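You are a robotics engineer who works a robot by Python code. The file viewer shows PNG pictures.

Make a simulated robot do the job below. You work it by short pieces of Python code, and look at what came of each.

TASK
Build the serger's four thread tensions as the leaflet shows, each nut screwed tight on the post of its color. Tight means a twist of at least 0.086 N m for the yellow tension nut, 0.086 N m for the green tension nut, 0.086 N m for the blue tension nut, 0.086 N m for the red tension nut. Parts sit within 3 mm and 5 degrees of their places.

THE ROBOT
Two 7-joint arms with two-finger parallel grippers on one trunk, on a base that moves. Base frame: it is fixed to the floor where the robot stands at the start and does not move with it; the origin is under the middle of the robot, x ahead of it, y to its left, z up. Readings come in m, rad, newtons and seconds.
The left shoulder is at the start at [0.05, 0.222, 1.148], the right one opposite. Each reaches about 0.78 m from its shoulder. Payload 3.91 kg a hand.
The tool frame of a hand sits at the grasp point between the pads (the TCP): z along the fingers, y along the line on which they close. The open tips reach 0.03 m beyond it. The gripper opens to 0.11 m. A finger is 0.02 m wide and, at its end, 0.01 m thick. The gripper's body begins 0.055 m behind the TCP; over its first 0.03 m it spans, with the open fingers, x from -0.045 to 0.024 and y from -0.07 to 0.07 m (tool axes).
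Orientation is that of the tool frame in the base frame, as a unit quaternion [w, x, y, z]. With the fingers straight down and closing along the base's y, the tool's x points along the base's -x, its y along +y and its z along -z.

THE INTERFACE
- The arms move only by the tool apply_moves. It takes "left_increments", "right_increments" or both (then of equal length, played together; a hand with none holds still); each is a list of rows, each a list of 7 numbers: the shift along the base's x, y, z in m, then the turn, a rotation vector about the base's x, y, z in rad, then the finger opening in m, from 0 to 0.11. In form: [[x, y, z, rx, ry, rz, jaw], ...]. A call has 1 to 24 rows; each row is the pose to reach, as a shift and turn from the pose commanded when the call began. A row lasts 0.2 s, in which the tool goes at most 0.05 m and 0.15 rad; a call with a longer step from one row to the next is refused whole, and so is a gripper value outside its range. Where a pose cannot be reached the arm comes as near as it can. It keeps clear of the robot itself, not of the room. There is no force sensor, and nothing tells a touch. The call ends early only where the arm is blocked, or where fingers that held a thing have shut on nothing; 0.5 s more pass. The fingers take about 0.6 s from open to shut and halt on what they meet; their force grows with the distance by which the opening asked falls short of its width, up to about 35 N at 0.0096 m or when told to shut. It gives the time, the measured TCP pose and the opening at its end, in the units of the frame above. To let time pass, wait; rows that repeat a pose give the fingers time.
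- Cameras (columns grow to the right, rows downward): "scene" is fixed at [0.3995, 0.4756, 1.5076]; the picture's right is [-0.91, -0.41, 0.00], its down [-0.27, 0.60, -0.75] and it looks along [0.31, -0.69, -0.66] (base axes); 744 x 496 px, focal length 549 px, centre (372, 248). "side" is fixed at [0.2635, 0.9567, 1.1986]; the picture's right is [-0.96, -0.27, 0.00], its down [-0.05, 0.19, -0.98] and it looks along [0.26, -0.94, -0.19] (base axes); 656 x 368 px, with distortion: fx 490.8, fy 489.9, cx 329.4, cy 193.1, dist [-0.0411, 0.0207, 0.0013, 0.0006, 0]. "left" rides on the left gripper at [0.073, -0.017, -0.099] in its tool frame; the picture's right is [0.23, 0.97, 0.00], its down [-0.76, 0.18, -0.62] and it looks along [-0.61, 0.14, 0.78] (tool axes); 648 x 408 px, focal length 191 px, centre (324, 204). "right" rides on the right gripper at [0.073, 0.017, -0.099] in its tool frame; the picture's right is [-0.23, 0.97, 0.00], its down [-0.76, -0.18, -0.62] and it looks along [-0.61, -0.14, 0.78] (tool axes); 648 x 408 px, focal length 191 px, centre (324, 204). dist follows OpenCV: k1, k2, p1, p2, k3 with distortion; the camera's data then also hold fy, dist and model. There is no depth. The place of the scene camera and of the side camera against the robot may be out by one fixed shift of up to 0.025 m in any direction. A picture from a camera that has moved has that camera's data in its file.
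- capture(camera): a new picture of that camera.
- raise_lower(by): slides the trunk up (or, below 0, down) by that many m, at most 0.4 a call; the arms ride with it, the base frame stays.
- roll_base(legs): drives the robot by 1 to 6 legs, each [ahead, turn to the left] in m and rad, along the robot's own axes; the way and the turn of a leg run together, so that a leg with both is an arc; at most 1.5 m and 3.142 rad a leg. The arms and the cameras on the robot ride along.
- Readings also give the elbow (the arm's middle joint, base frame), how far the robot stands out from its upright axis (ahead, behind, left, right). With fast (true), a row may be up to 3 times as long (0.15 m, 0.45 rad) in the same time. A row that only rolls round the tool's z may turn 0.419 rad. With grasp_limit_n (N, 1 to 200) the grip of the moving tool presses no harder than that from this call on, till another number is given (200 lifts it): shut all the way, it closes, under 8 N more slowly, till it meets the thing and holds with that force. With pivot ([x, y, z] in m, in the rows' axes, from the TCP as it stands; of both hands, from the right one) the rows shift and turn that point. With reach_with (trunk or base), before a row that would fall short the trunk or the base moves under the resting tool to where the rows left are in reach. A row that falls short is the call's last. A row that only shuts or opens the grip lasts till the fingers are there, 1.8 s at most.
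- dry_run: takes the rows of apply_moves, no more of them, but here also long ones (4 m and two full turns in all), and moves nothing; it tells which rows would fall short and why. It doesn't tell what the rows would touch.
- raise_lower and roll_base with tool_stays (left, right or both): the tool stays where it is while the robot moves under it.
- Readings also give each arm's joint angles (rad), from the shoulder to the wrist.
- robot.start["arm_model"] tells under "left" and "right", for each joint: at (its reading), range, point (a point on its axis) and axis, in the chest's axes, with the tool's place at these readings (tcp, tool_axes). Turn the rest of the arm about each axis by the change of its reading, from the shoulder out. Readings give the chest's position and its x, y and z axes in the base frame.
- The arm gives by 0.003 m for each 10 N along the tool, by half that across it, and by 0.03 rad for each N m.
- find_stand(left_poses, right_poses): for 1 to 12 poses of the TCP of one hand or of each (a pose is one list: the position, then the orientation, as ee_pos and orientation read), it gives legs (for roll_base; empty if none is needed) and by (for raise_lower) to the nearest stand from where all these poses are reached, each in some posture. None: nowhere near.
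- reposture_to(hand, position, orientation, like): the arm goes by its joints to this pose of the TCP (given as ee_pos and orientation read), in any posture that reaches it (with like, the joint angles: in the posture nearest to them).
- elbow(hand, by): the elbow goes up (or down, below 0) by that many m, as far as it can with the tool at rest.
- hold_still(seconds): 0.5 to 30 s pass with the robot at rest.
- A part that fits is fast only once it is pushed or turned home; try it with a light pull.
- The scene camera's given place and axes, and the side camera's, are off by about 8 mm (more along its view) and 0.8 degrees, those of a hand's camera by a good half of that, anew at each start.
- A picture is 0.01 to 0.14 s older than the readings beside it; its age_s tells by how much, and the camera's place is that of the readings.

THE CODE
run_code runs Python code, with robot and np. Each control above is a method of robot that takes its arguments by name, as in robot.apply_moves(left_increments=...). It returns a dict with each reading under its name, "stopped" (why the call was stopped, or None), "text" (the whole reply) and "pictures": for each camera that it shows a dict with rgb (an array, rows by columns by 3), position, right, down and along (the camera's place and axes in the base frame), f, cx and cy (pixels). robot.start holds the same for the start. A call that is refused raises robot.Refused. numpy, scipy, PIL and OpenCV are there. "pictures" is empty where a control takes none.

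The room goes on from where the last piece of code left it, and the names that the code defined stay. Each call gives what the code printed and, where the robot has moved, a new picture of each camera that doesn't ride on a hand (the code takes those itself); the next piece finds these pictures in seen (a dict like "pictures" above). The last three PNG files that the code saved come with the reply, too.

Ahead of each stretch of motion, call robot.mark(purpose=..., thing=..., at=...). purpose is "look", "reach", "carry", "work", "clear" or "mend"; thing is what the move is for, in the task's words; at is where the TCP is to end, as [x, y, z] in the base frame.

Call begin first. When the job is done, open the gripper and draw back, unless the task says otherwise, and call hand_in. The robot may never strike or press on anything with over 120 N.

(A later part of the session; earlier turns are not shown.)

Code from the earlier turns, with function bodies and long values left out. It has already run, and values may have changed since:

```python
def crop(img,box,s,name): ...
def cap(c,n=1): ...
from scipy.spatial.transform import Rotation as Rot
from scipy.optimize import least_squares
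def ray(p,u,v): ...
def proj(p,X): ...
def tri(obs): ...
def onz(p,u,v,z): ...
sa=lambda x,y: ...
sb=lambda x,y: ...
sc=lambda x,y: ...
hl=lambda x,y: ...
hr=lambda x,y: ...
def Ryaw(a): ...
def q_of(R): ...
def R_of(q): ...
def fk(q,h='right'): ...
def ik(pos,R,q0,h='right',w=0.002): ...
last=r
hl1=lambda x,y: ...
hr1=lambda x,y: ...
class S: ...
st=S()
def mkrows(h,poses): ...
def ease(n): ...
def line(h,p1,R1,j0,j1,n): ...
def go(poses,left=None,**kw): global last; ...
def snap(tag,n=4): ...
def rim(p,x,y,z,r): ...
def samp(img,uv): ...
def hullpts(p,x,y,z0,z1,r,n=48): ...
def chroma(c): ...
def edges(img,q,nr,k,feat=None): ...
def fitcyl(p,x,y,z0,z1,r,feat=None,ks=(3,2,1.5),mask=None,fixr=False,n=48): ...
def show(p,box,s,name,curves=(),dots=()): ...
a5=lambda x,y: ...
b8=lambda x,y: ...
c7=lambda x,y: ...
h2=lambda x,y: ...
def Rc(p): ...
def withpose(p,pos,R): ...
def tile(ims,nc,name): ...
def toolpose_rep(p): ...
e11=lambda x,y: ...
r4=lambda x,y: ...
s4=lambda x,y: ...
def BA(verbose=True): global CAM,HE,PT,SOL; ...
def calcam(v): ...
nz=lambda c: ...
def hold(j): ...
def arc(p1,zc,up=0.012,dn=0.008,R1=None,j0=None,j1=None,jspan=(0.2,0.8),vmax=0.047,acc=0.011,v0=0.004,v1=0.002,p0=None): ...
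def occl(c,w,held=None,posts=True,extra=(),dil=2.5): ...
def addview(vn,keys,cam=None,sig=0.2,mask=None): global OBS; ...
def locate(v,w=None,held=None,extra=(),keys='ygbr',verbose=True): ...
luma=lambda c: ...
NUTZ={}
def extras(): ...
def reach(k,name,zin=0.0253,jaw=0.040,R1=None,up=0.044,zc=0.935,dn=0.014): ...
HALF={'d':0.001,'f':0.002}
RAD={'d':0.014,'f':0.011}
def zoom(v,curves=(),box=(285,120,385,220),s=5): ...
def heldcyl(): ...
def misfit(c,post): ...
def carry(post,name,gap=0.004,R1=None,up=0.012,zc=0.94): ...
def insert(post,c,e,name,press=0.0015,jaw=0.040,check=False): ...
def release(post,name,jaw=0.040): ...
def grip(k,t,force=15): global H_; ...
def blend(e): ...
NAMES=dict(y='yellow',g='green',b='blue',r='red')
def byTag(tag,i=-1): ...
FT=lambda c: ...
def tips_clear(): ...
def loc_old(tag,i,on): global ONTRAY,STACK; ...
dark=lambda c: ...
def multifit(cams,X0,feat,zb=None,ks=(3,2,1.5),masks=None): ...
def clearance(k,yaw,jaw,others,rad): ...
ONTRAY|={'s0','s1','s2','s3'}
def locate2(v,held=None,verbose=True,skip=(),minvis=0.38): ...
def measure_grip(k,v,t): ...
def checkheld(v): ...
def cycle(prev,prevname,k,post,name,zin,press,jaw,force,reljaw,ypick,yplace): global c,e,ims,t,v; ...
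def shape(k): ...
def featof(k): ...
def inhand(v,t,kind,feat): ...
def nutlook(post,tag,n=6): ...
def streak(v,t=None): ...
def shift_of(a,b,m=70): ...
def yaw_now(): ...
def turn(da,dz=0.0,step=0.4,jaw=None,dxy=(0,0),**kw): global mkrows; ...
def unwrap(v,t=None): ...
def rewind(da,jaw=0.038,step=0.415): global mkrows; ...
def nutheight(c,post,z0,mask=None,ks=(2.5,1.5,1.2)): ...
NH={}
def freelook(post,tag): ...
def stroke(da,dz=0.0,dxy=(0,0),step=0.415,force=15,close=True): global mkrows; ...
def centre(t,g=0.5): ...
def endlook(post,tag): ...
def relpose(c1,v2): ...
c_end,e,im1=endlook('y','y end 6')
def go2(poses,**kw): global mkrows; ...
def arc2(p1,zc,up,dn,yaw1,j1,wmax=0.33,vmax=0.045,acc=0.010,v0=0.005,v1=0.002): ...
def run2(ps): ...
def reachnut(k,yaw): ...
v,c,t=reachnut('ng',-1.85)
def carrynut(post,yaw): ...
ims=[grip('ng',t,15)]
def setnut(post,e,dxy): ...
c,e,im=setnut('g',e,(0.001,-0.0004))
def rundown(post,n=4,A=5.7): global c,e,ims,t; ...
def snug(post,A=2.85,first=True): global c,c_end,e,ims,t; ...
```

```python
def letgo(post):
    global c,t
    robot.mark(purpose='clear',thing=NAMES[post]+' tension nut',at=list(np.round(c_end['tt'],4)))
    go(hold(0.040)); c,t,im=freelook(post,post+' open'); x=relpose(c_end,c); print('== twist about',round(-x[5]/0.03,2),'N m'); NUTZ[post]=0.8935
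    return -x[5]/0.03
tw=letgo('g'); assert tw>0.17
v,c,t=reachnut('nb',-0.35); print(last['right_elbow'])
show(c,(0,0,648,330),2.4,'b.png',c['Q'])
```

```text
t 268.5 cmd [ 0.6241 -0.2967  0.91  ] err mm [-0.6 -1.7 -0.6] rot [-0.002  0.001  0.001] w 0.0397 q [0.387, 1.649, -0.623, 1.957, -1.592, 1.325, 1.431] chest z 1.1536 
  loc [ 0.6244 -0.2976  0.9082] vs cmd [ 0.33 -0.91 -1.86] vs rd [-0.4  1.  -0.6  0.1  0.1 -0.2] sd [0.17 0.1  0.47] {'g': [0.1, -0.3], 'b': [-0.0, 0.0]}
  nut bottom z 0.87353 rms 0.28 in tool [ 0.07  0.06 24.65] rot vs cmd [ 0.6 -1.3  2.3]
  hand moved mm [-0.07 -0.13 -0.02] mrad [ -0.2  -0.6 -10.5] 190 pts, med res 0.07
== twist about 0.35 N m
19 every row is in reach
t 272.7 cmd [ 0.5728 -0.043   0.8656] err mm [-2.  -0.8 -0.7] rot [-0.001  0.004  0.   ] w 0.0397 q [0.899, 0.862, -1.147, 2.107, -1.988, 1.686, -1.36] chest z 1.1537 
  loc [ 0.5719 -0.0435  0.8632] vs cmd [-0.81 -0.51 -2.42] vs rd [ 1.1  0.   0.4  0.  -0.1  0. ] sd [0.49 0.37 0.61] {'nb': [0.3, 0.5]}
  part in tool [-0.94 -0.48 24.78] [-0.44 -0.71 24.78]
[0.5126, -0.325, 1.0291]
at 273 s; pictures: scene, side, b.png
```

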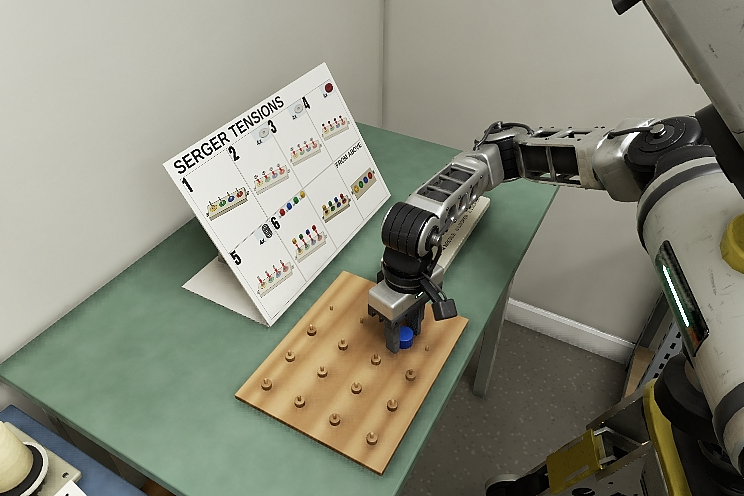

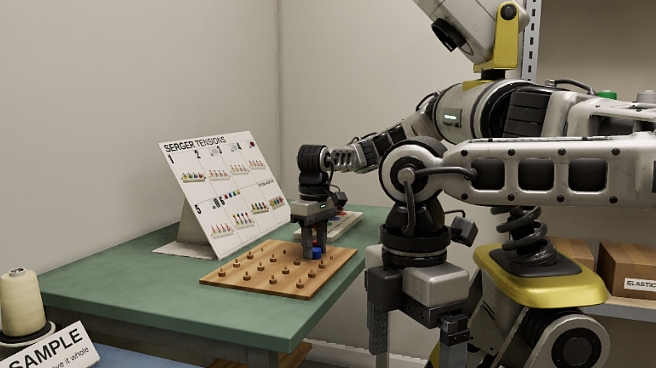

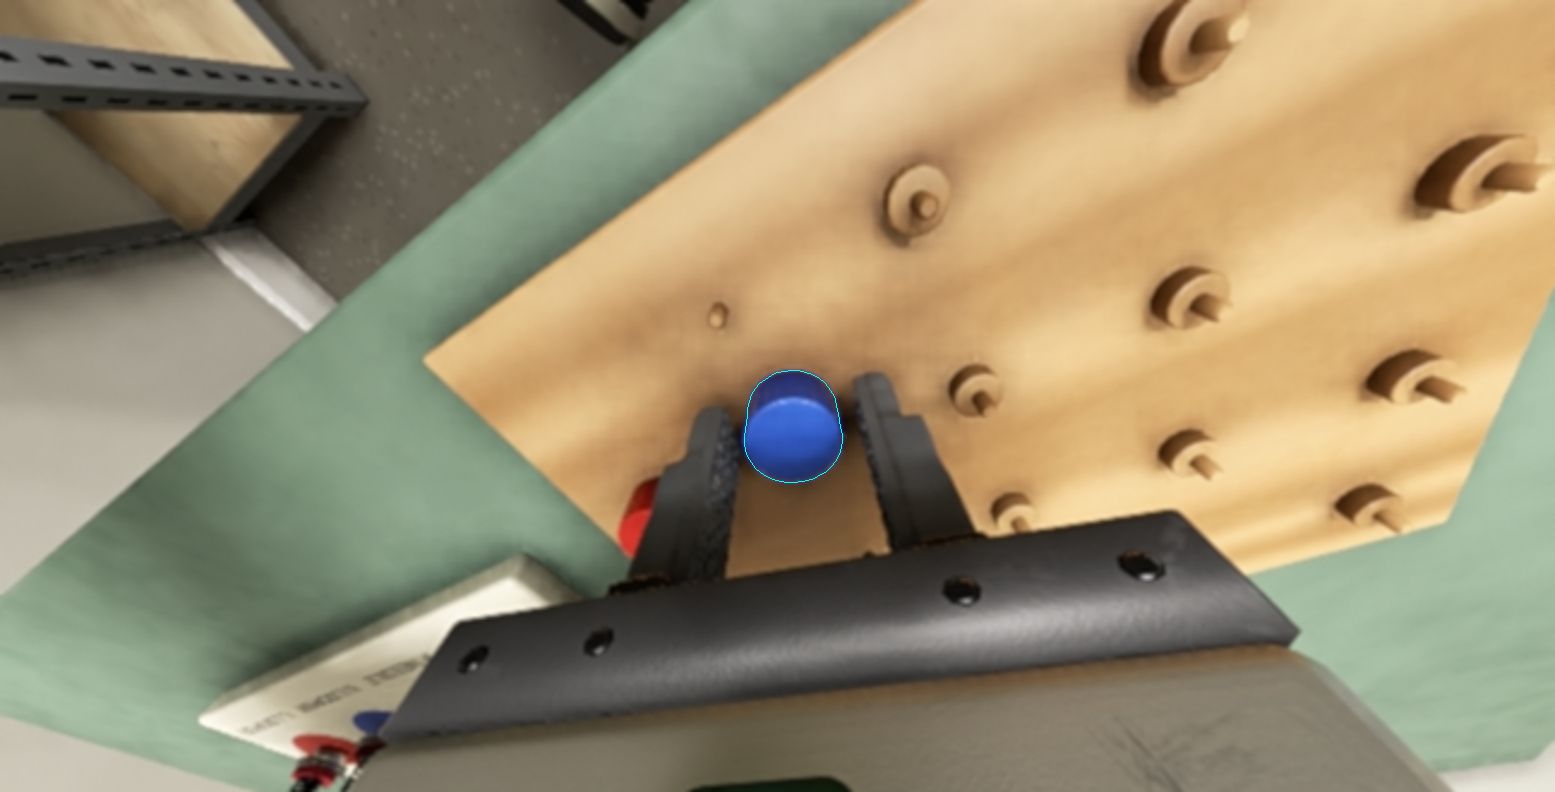

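```python
def locate_tray(v,held=None):
    c1=locate2(v,held=held,verbose=False); c0=calcam(v); R0_=Rc(c0); tt0=c0['tt']
    def mk(x):
        dR=Rot.from_rotvec(x[3:6]); c=withpose(v,tt0+x[:3]+dR.apply(c0['position']-tt0),dR*R0_); c['tt']=tt0+x[:3]; c['Rt']=dR*c0['Rt']; return c
    mask=occl(c0,v['w'],(0.012,0.038,0.017),extra=[(*PT[j][:2],*shape(j)) for j in ONTRAY],dil=5); L=[]; mid=np.mean([PT['c%d'%i] for i in (1,2,3,4)],0)
    for a,b in [('c1','c2'),('c2','c3'),('c3','c4'),('c4','c1')]:
        X=PT[a]+np.linspace(0.03,0.97,40)[:,None]*(PT[b]-PT[a]); X=X[(X-c0['position'])@c0['along']>0.06]
        if len(X)<3: continue
        q=proj(c1,X); tg=q[-1]-q[0]; nr=np.array([tg[1],-tg[0]])/np.linalg.norm(tg); nr*=np.sign(nr@(q[0]-proj(c1,X[0]+0.01*(mid-X[0])))); nr=np.tile(nr,(len(q),1))
        e,w=edges(v['rgb'],q,nr,2.5,lambda c:c[...,0]-c[...,1]); ok=(w*mask(q,nr)>0.3)&(q[:,1]>5)
        if ok.sum()>2: L.append((X[ok],e[ok],nr[ok]))
    def f(x):
        c=mk(x); return np.concatenate([(proj(c,PT[k])-uv)/s for k,uv,s in c1['ob']]+[((proj(c,X)-e)*nr).sum(1)/(0.3*np.sqrt(len(X))) for X,e,nr in L]+[x[:3]/0.0007,x[3:]/0.001])
    s=least_squares(f,np.zeros(6),x_scale=1e-3); c=mk(s.x); sd=np.sqrt(np.diag(np.linalg.inv(s.jac.T@s.jac)))
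    print('  loc tray',c['tt'],'was',c1['tt'],'sd',np.round(sd[:3]*1000,2),[round(float(np.mean(((proj(c,X)-e)*nr).sum(1))),2) for X,e,nr in L]); return c
for tag in ['grip ny','grip ng','at nb']: locate_tray(byTag(tag),held=(0.014,0.037,0.017) if 'grip' in tag else None)
def measure_grip(k,v,t):
    ONTRAY.discard(k); h=HALF[k[0]]
    c=locate_tray(v,held=(t[2]-h,t[2]+h,RAD[k[0]]+0.002)); t2=c['Rt'].inv().apply(PT[k]-c['tt'])
    f=inhand(v,t2*[1,0,1],k[0],None); print('  tray place in tool',np.round(t2*1000,2),'in hand',np.round(f['X']*1000,2),round(f['r']*1000,2),round(f['rms'],2))
    f['X'][1]=0; return f
OFFP=np.array([0.0005,-0.0014,-0.0022])
ims=[grip('nb',t,15)]
c,e,im=carrynut('b',0.11); ims.append(im)
qs=[]
for k in 'yg':
    z,q,rms=nutheight(c,k,0.8833); print(k,'bottom',z-0.01,rms); qs.append(q)
tile(ims,3,'a.png'); show(c,(0,0,648,330),2.4,'b.png',qs)
```

```text
loc tray [ 0.6204 -0.0504  0.8637] was [ 0.6203 -0.0503  0.8641] sd [0.16 0.17 0.12] [-0.18, -0.18]
  loc tray [ 0.7121 -0.0438  0.8637] was [ 0.7135 -0.0436  0.8642] sd [0.19 0.44 0.31] [0.05, -0.23]
  loc tray [ 0.5728 -0.0432  0.8632] was [ 0.5719 -0.0435  0.8632] sd [0.14 0.22 0.19] [0.39, -0.49, 0.22, -0.69]
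t 273.7 cmd [ 0.5728 -0.043   0.8656] err mm [-2.  -0.8 -0.9] rot [-0.001  0.004  0.   ] w 0.0294 q [0.899, 0.862, -1.147, 2.107, -1.988, 1.684, -1.36] chest z 1.1537 
  loc tray [ 0.5708 -0.043   0.8632] was [ 0.5709 -0.0435  0.8626] sd [0.49 0.26 0.2 ] [0.09, 0.03, -0.03]
  tray place in tool [-2.18 -0.59 24.84] in hand [-0.55 -0.07 24.84] 14.8 0.32
t 277.0 cmd [ 0.6179 -0.3621  0.9251] err mm [-1.  -0.8 -0.3] rot [ 0.    -0.004 -0.006] w 0.0293 q [0.799, 1.775, -1.052, 1.866, -1.504, 1.299, -2.822] chest z 1.1537 
  loc [ 0.6181 -0.3632  0.9227] vs cmd [ 0.19 -1.13 -2.48] vs rd [-1.   1.3 -0.8  0.3  0.2 -0.3] sd [0.14 0.13 0.2 ] {'y': [-0.0, -0.0], 'g': [0.0, 0.1], 'b': [0.0, 0.0], 'r': [0.0, -0.1]}
  in hand [ 0.05  0.04 24.84]
  misfit mm [ 0.53 -0.17 -3.73]
y bottom 0.8737937573670137 0.4069455336254761
g bottom 0.8728943701275232 0.2620319070254361
at 277 s; pictures: scene, side, a.png, b.png
```

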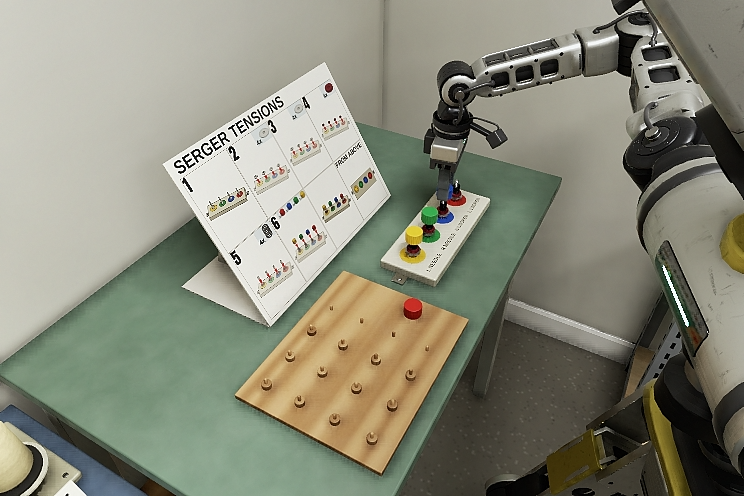

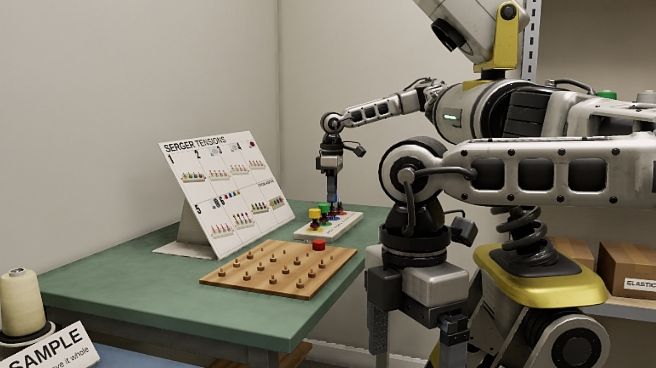

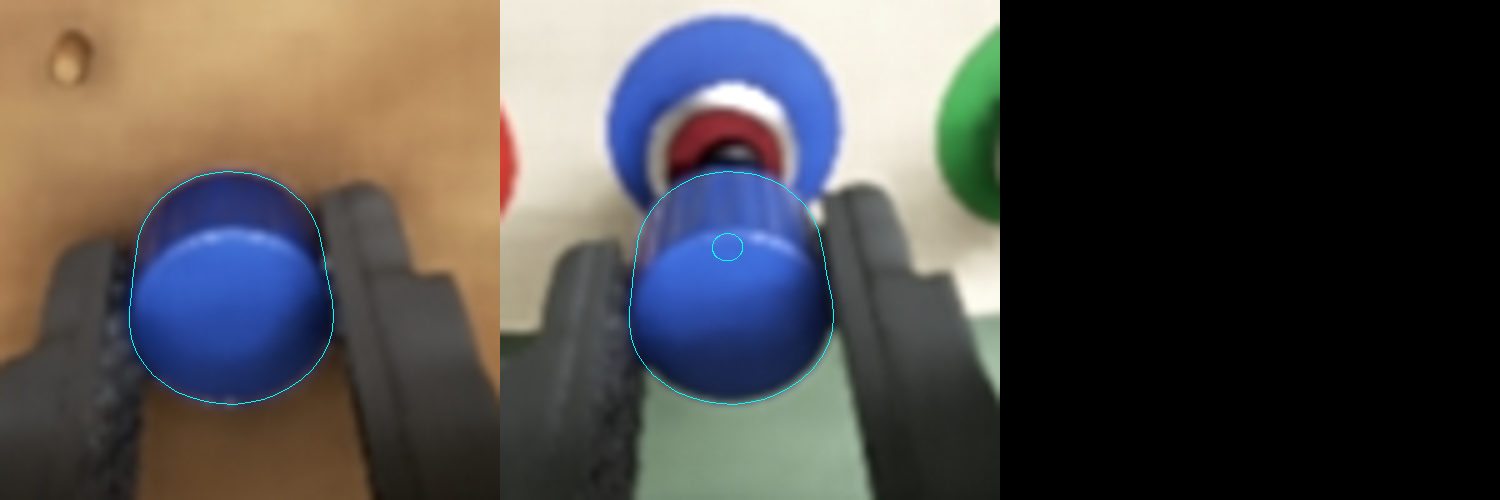

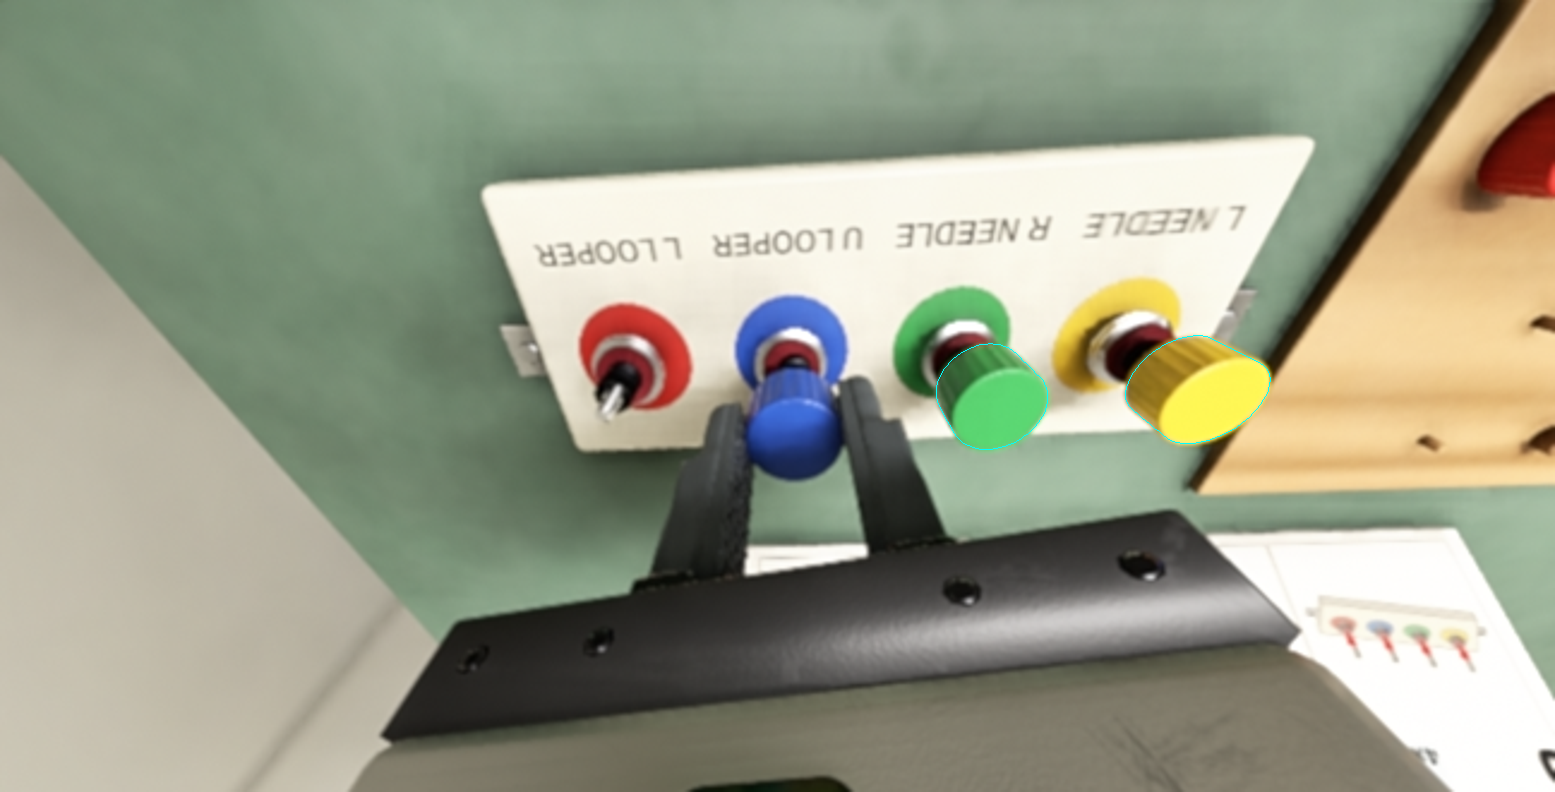

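```python
c,e,im=setnut('b',e,(0.0003,-0.0001)); tile([im],1,'c.png')
assert abs(NH['b']-0.887)<0.0009 and np.linalg.norm(e[:2])<0.0008
rundown('b')
```

```text
t 278.3 cmd [ 0.6182 -0.3622  0.913 ] err mm [-0.6 -1.4  1.3] rot [-0.002 -0.004 -0.008] w 0.0294 q [0.785, 1.761, -1.068, 1.855, -1.515, 1.272, -2.82] chest z 1.1532 
  loc [ 0.6184 -0.3635  0.9126] vs cmd [ 0.21 -1.32 -0.36] vs rd [ 0.6 -0.1  1.2 -0.1 -0.1  0.5] sd [0.13 0.13 0.19] {'y': [0.0, -0.1], 'g': [0.0, 0.0], 'b': [0.0, 0.0], 'r': [-0.0, 0.1]}
  misfit mm [0.24 0.11 6.29] in hand [ 0.12 -0.01 24.84] rot vs cmd mrad [-1.7 -1.3 -4.5]
  nut bottom 0.8767923434013796
t 281.7 cmd [ 0.6182 -0.3622  0.913 ] err mm [-1.9 -1.   0.8] rot [-0.004  0.001 -0.005] w 0.0293 q [0.792, 1.759, -1.075, 1.857, -1.524, 1.276, 2.885] chest z 1.1534 
  loc [ 0.6187 -0.3637  0.9119] vs cmd [ 0.5  -1.51 -1.12] vs rd [ 1.   1.1 -0.2 -0.1 -0.1  0.1] sd [0.13 0.11 0.23] {'y': [-0.1, -0.2], 'b': [0.0, 0.3], 'r': [0.0, -0.0], 'nr': [0.2, -0.1]}
  misfit mm [0.12 0.32 7.04] in hand [ 0.17 -0.03 24.84] rot vs cmd mrad [-6.   1.8 -3.9]
  END nut bottom z 0.87604 rms 0.2
t 285.6 cmd [ 0.6182 -0.3622  0.913 ] err mm [-0.5 -0.2 -0.6] rot [-0.002  0.002  0.002] w 0.0383 q [0.77, 1.759, -1.056, 1.855, -1.515, 1.271, -2.827] chest z 1.1527 
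  loc [ 0.6191 -0.3632  0.9106] vs cmd [ 0.85 -1.01 -2.37] vs rd [ 0.8  1.8 -0.  -0.1 -0.1  0.2] sd [0.12 0.11 0.18] {'y': [-0.1, -0.2], 'g': [0.1, 0.1], 'b': [0.1, 0.1], 'r': [-0.0, -0.1]}
  nut bottom z 0.87623 rms 0.3 in tool [ 0.05 -0.22 24.4 ] rot vs cmd [-0.3  3.3  4.3]
== stroke 1 advance mm 0.56
t 289.6 cmd [ 0.6182 -0.3622  0.9121] err mm [-0.7 -2.1 -0.9] rot [-0.004 -0.006  0.   ] w 0.029 q [0.846, 1.752, -1.131, 1.857, -1.538, 1.271, 2.882] chest z 1.1561 
  loc [ 0.6185 -0.3635  0.9098] vs cmd [ 0.31 -1.34 -2.31] vs rd [ 0.7  0.9  1.   0.  -0.   2.5] sd [0.13 0.11 0.25] {'y': [0.1, -0.4], 'b': [-0.0, 0.1], 'r': [-0.0, 0.0], 'nr': [0.5, -0.0]}
  misfit mm [0.31 0.32 8.7 ] in hand [-0.09 -0.07 24.4 ] rot vs cmd mrad [-5.5 -4.7  3.9]
  END nut bottom z 0.8749 rms 0.21
t 293.5 cmd [ 0.6182 -0.3622  0.9121] err mm [-0.3 -1.9 -1.3] rot [-0.002 -0.     0.002] w 0.0384 q [0.799, 1.756, -1.084, 1.854, -1.522, 1.271, -2.827] chest z 1.154 
  loc [ 0.619  -0.3634  0.9092] vs cmd [ 0.76 -1.22 -2.92] vs rd [ 1.6  0.7 -0.4  0.1 -0.2 -0.7] sd [0.13 0.12 0.18] {'y': [-0.1, 0.0], 'g': [0.1, -0.0], 'b': [0.1, 0.2], 'r': [-0.0, -0.2]}
  nut bottom z 0.87519 rms 0.3 in tool [ 0.    0.01 24.  ] rot vs cmd [-1.5  0.2  5.1]
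== stroke 2 advance mm 1.05
t 297.5 cmd [ 0.6182 -0.3622  0.9112] err mm [ 0.3 -1.2 -0.8] rot [-0.001 -0.004 -0.004] w 0.0288 q [0.759, 1.765, -1.054, 1.859, -1.517, 1.257, 2.878] chest z 1.1514 
  loc [ 0.6191 -0.3634  0.9085] vs cmd [ 0.91 -1.25 -2.76] vs rd [ 0.9  0.3 -0.7 -0.3 -0.1  0.6] sd [0.13 0.11 0.25] {'y': [-0.1, -0.2], 'b': [0.0, 0.0], 'r': [0.0, 0.0], 'nr': [0.2, -0.1]}
  misfit mm [-0.24  0.05  9.64] in hand [ 0.41 -0.03 24.  ] rot vs cmd mrad [-1.  -2.4  1.4]
  END nut bottom z 0.87409 rms 0.18
t 301.4 cmd [ 0.6182 -0.3622  0.9112] err mm [-1.5 -2.4  0.2] rot [-0.002 -0.002  0.002] w 0.0382 q [0.747, 1.766, -1.038, 1.857, -1.511, 1.258, -2.827] chest z 1.1516 
  loc [ 0.6185 -0.3635  0.9092] vs cmd [ 0.32 -1.37 -1.99] vs rd [ 1.6 -0.8 -0.  -0.2 -0.2 -0.7] sd [0.13 0.12 0.18] {'y': [-0.1, -0.1], 'g': [0.0, 0.2], 'b': [0.1, 0.0], 'r': [-0.0, -0.1]}
  nut bottom z 0.87428 rms 0.32 in tool [-0.39  0.11 24.94] rot vs cmd [-1.  -1.9  3.4]
== stroke 3 advance mm 0.91
t 305.5 cmd [ 0.6182 -0.3622  0.9103] err mm [ 1.1 -1.5 -0. ] rot [-0.001  0.002 -0.005] w 0.0286 q [0.775, 1.759, -1.068, 1.854, -1.518, 1.26, 2.878] chest z 1.1525 
  loc [ 0.6187 -0.3637  0.9083] vs cmd [ 0.54 -1.51 -2.02] vs rd [ 1.7  2.2  0.6  0.2 -0.1  0.2] sd [0.12 0.11 0.23] {'y': [-0.0, -0.2], 'b': [0.0, 0.2], 'r': [0.0, -0.0], 'nr': [0.2, 0.2]}
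  misfit mm [-0.11  0.06 10.75] in hand [-0.2  -0.01 24.94] rot vs cmd mrad [-1.2 -0.5 -2.7]
  END nut bottom z 0.87306 rms 0.23
at 305 s; pictures: scene, side, c.png, a.png
```

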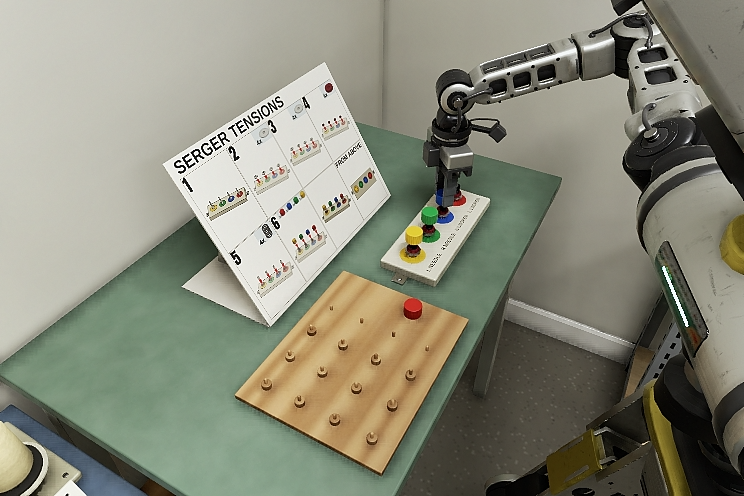

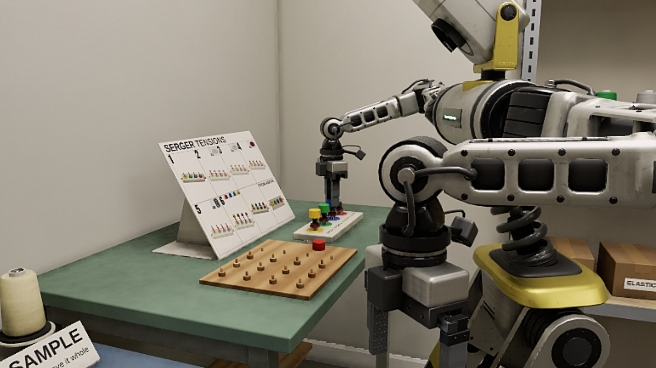

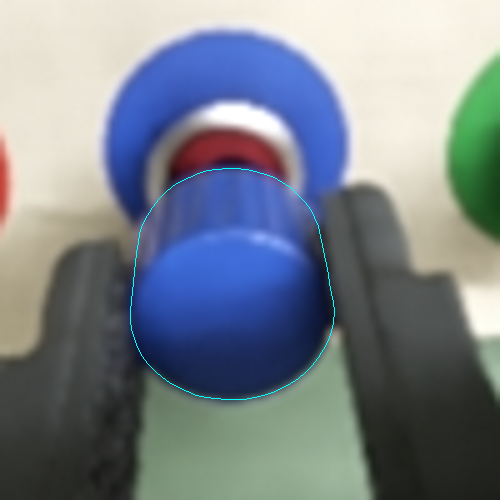

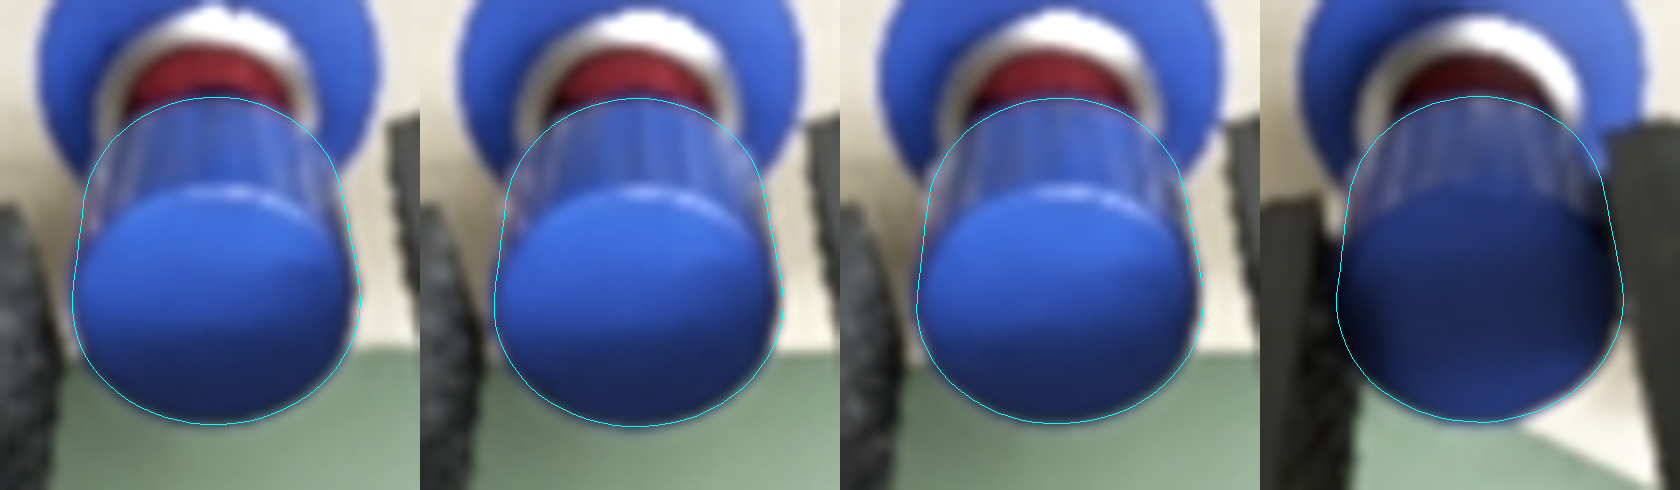

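```python
snug('b',4.25)
```

```text
t 309.3 cmd [ 0.6182 -0.3622  0.9103] err mm [-0.3 -1.9 -0.5] rot [0.    0.    0.004] w 0.0382 q [0.792, 1.758, -1.079, 1.854, -1.52, 1.267, -2.829] chest z 1.1501 
  loc [ 0.6193 -0.3629  0.908 ] vs cmd [ 1.12 -0.76 -2.29] vs rd [ 0.1  0.8 -0.2  0.4 -0.1 -1.1] sd [0.13 0.12 0.18] {'y': [-0.0, -0.0], 'g': [0.0, 0.3], 'b': [0.1, -0.1], 'r': [-0.0, -0.2]}
  nut bottom z 0.87349 rms 0.29 in tool [ 0.4  -0.47 24.52] rot vs cmd [1.2 1.2 6.3]
== advance mm 0.79
t 312.7 cmd [ 0.6182 -0.3622  0.9099] err mm [ 0.2  0.1 -0.1] rot [-0.004 -0.003  0.013] w 0.0288 q [0.74, 1.765, -1.037, 1.859, -1.515, 1.257, 1.417] chest z 1.1512 
  loc [ 0.619  -0.3629  0.9075] vs cmd [ 0.79 -0.76 -2.37] vs rd [-0.4 -0.5 -0.1 -0.   0.1  0.2] sd [0.14 0.08 0.42] {'b': [0.2, 0.0], 'r': [-0.0, -0.0]}
  misfit mm [-0.32 -0.03 11.07] in hand [ 0.47  0.06 24.52] rot vs cmd mrad [-3.4 -1.6 12.9]
  END nut bottom z 0.87269 rms 0.3
== lag mrad 12.9
at 313 s; pictures: scene, side, a.png
```

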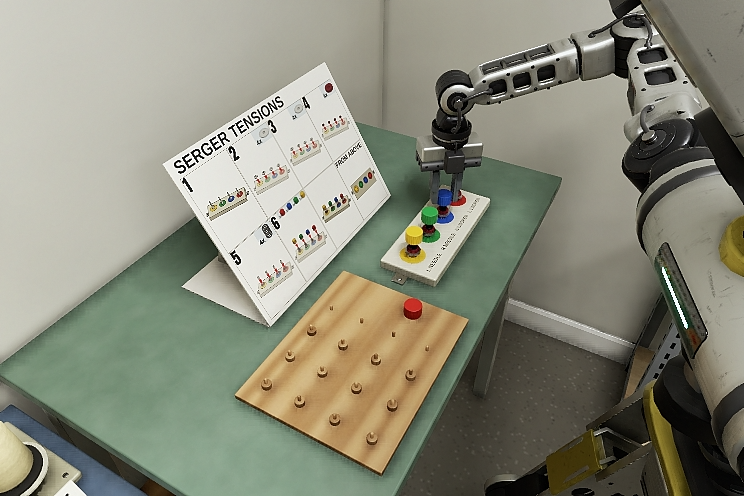

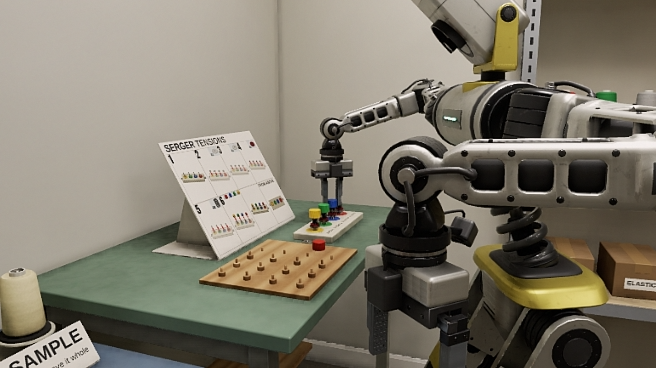

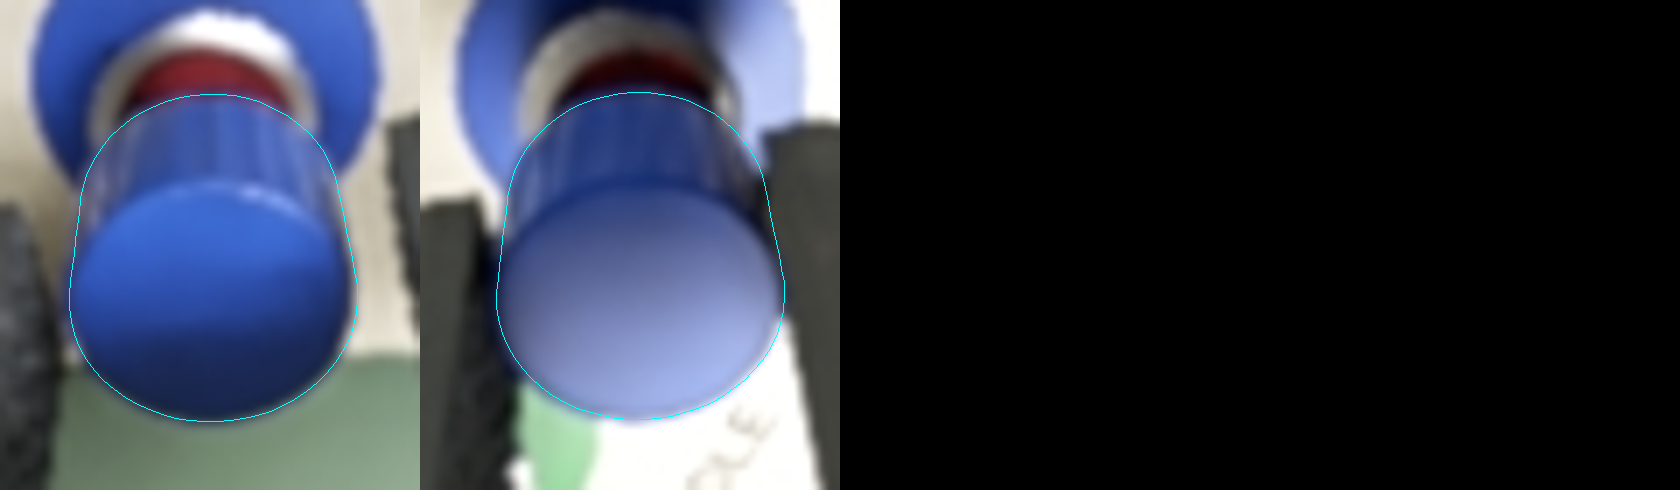

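```python
tw=letgo('b'); assert tw>0.17
OFFT=np.array([-0.0005,-0.001,-0.002])
v,c,t=reachnut('nr',-0.3); print(last['right_elbow'])
show(c,(0,0,648,330),2.4,'c.png',c['Q'])
assert abs(t[1])<0.003 and abs(t[0])<0.002 and abs(t[2]-0.0256)<0.002
ims=[grip('nr',t,15)]
c,e,im=carrynut('r',-0.11); ims.append(im)
qs=[]
for k in 'gb':
    z,q,rms=nutheight(c,k,0.8833); print(k,'bottom',z-0.01,rms); qs.append(q)
tile(ims,3,'a.png'); show(c,(0,0,648,330),2.4,'b.png',qs)
```

```text
t 313.3 cmd [ 0.6182 -0.3622  0.9099] err mm [ 0.1  0.1 -0.1] rot [-0.003 -0.001  0.001] w 0.0397 q [0.74, 1.765, -1.037, 1.859, -1.515, 1.257, 1.428] chest z 1.1512 
  loc [ 0.6186 -0.3629  0.9077] vs cmd [ 0.41 -0.71 -2.2 ] vs rd [ 0.9  1.3 -0.4  0.2 -0.1 -0.1] sd [0.14 0.09 0.44] {'b': [-0.1, -0.1], 'r': [-0.0, 0.0]}
  nut bottom z 0.87329 rms 0.31 in tool [ 0.52  0.   24.42] rot vs cmd [-3.8 -2.4  4.7]
  hand moved mm [-0.12  0.05 -0.01] mrad [ -0.1  -0.4 -12.7] 165 pts, med res 0.07
== twist about 0.42 N m
20 every row is in reach
t 317.8 cmd [ 0.5819 -0.106   0.866 ] err mm [ 0.1 -0.8 -1.6] rot [ 0.005  0.003 -0.001] w 0.0397 q [0.855, 1.096, -1.114, 2.149, -1.93, 1.573, -1.56] chest z 1.1527 
  loc [ 0.5828 -0.1078  0.8627] vs cmd [ 0.94 -1.74 -3.34] vs rd [-0.3 -0.6  0.1 -0.1  0.  -0.1] sd [0.4  0.39 0.53] {'r': [-0.8, 0.3], 'nr': [-0.3, 0.1]}
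  part in tool [ 1.49  0.21 24.27] [ 1.47  0.37 24.27]
[0.481, -0.3788, 1.0616]
t 318.8 cmd [ 0.5819 -0.106   0.866 ] err mm [-0.1 -1.8 -1.2] rot [-0.    -0.002  0.001] w 0.0289 q [0.859, 1.093, -1.115, 2.152, -1.936, 1.581, -1.555] chest z 1.1527 
  loc tray [ 0.5822 -0.1075  0.8627] was [ 0.5812 -0.1077  0.8635] sd [0.14 0.28 0.32] [-0.11, -0.06, -0.11]
  tray place in tool [ 0.9   0.3  24.33] in hand [ 1.36  0.04 24.33] 14.8 0.4
t 322.3 cmd [ 0.6143 -0.4279  0.9246] err mm [-0.9 -3.  -0.9] rot [-0.008  0.002 -0.006] w 0.0289 q [0.871, 1.829, -1.175, 1.702, -1.443, 1.272, -2.836] chest z 1.1532 
  loc [ 0.6149 -0.4298  0.922 ] vs cmd [ 0.58 -1.9  -2.65] vs rd [ 0.5 -0.5 -0.1 -0.1 -0.1 -1.5] sd [0.17 0.13 0.23] {'y': [-0.0, 0.2], 'g': [0.1, -0.1], 'b': [-0.0, -0.1], 'r': [-0.1, -0.0]}
  in hand [ 2.17  0.08 24.33]
  misfit mm [ 0.38  0.74 -3.55]
g bottom 0.873219195278223 0.34813677848716584
b bottom 0.8731066498652026 0.27923407414299617
at 322 s; pictures: scene, side, c.png, a.png, b.png
```

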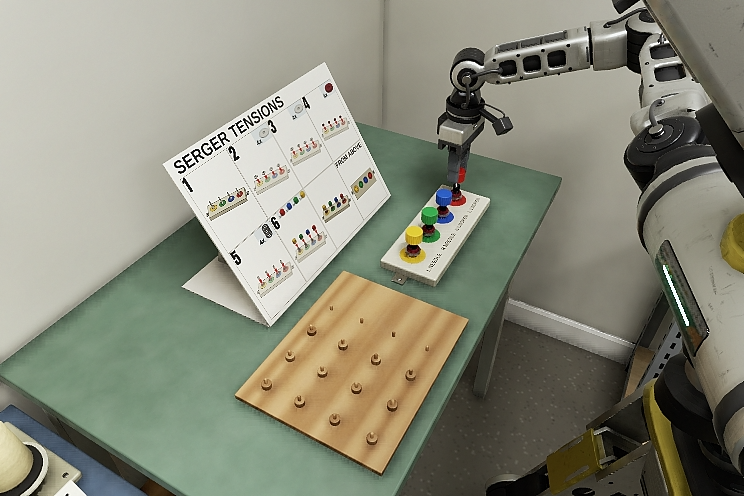

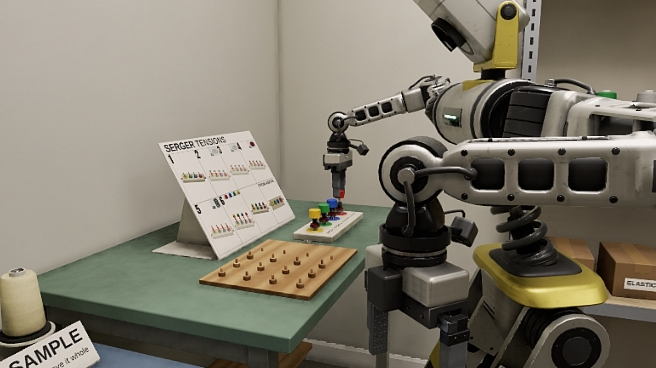

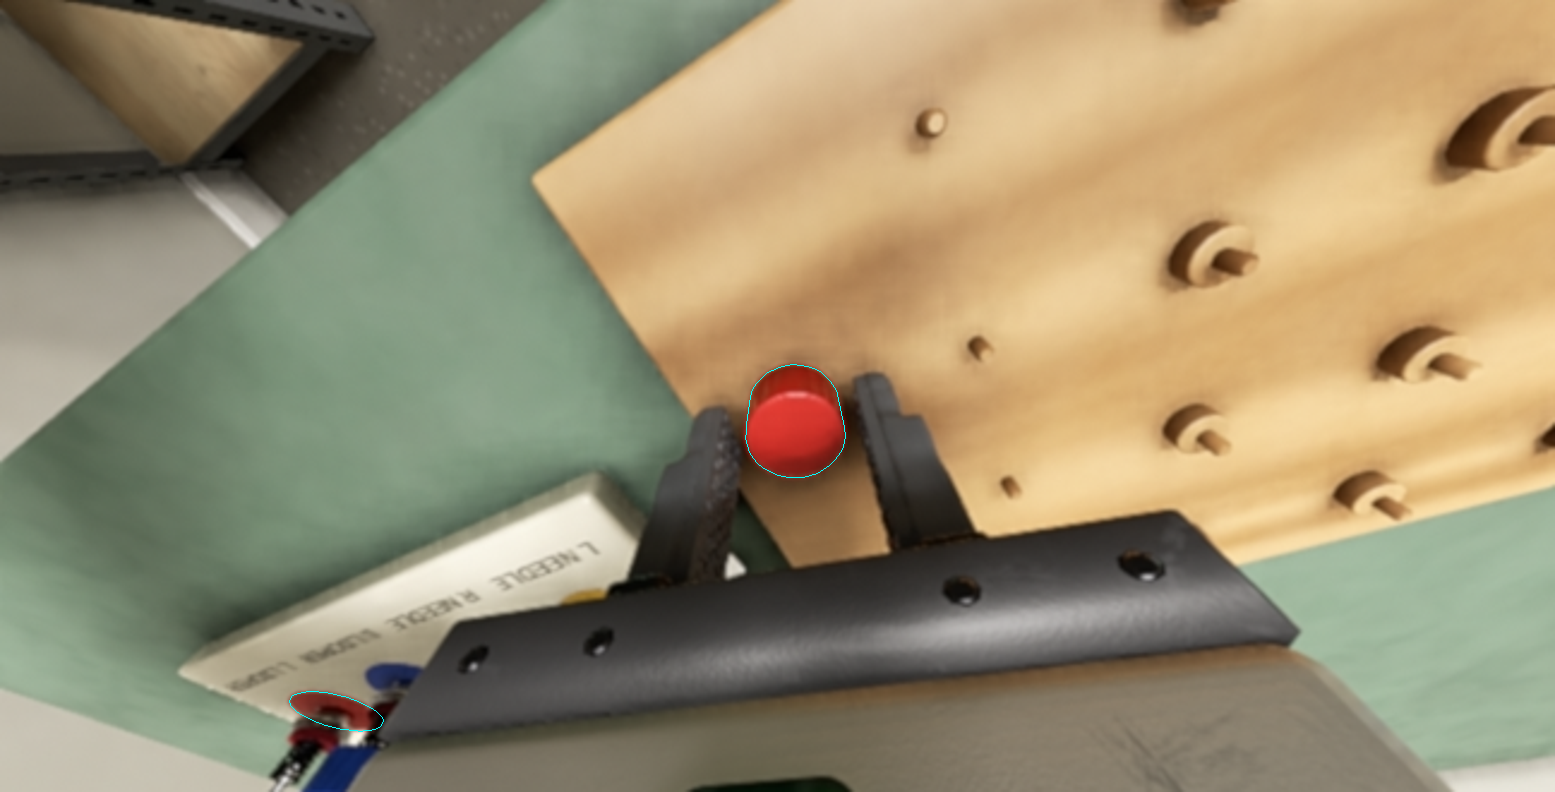

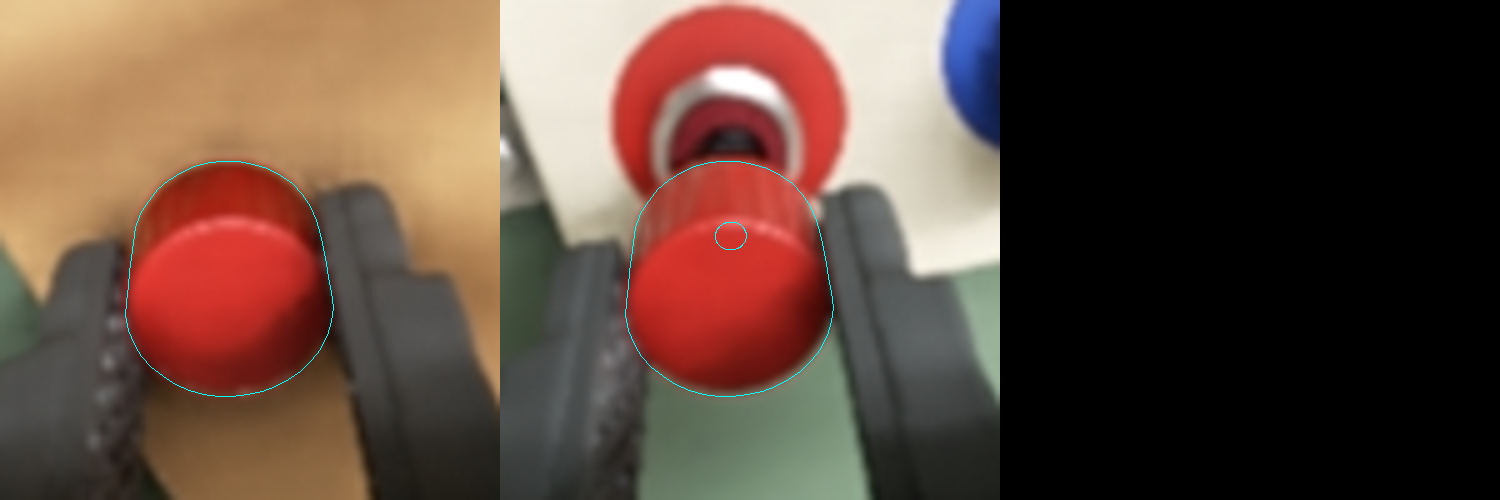

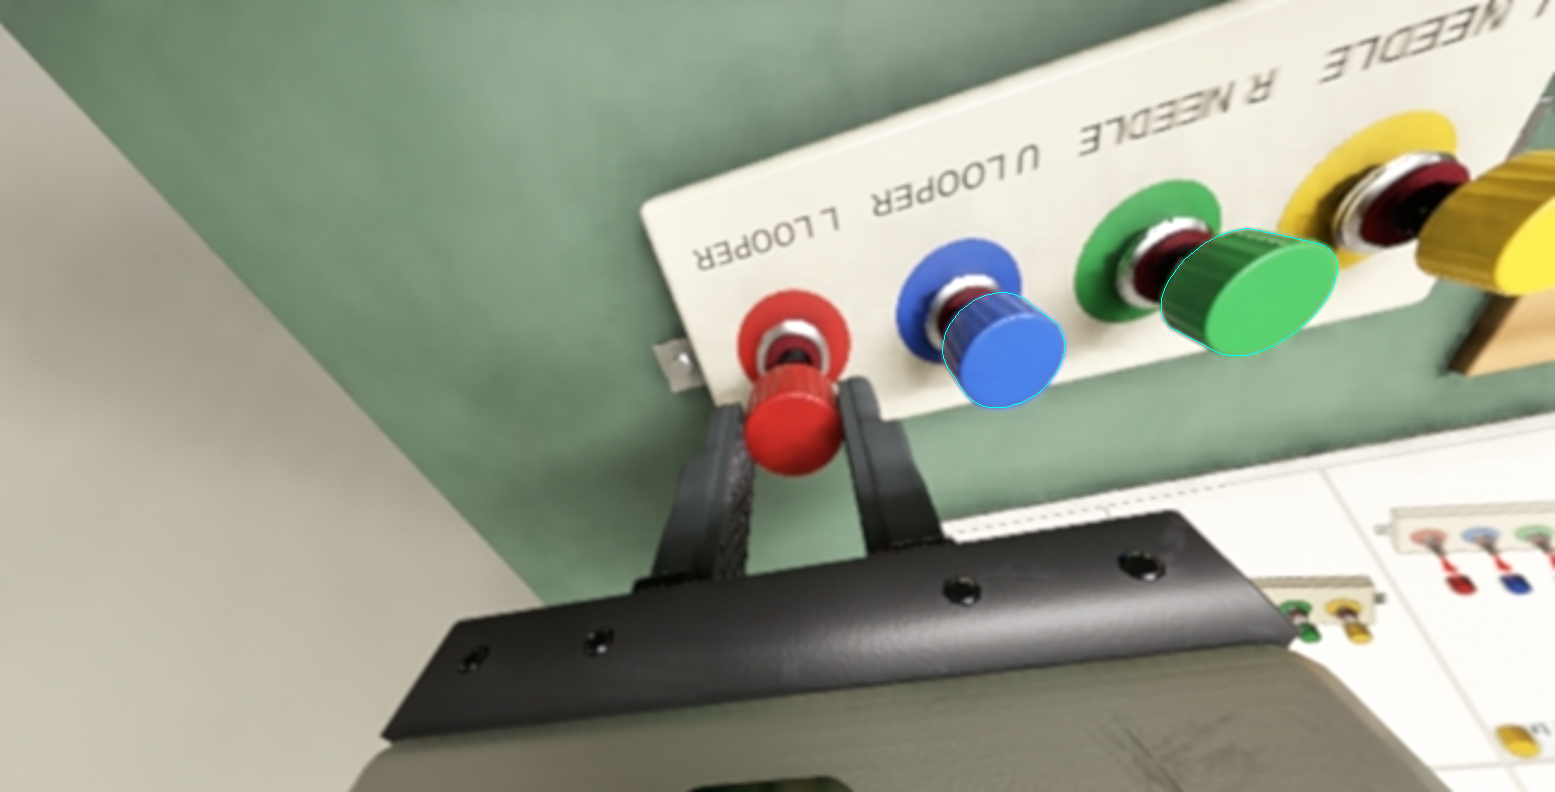

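```python
c,e,im=setnut('r',e,(0.0003,0.0005)); tile([im],1,'c.png')
t=c['Rt'].inv().apply(np.r_[PT['r'][:2],NH['r']]-c['tt']); print(t*1000)
```

```text
t 323.7 cmd [ 0.6146 -0.4274  0.9127] err mm [-1.1 -0.9  1.6] rot [-0.008  0.004 -0.006] w 0.0289 q [0.86, 1.817, -1.189, 1.695, -1.45, 1.25, -2.831] chest z 1.1543 
  loc [ 0.6146 -0.4292  0.9129] vs cmd [-0.02 -1.81  0.25] vs rd [ 0.6  0.2 -1.  -0.7 -0.1 -1. ] sd [0.17 0.14 0.26] {'y': [-0.1, 0.2], 'g': [0.1, -0.2], 'b': [0.1, -0.1], 'r': [-0.1, 0.1]}
  misfit mm [0.7  0.11 5.5 ] in hand [ 2.39  0.08 24.33] rot vs cmd mrad [-7.3  2.3 -4.2]
  nut bottom 0.8765598783940587
[ 1.0927  0.1249 26.3622]
at 324 s; pictures: scene, side, c.png
```

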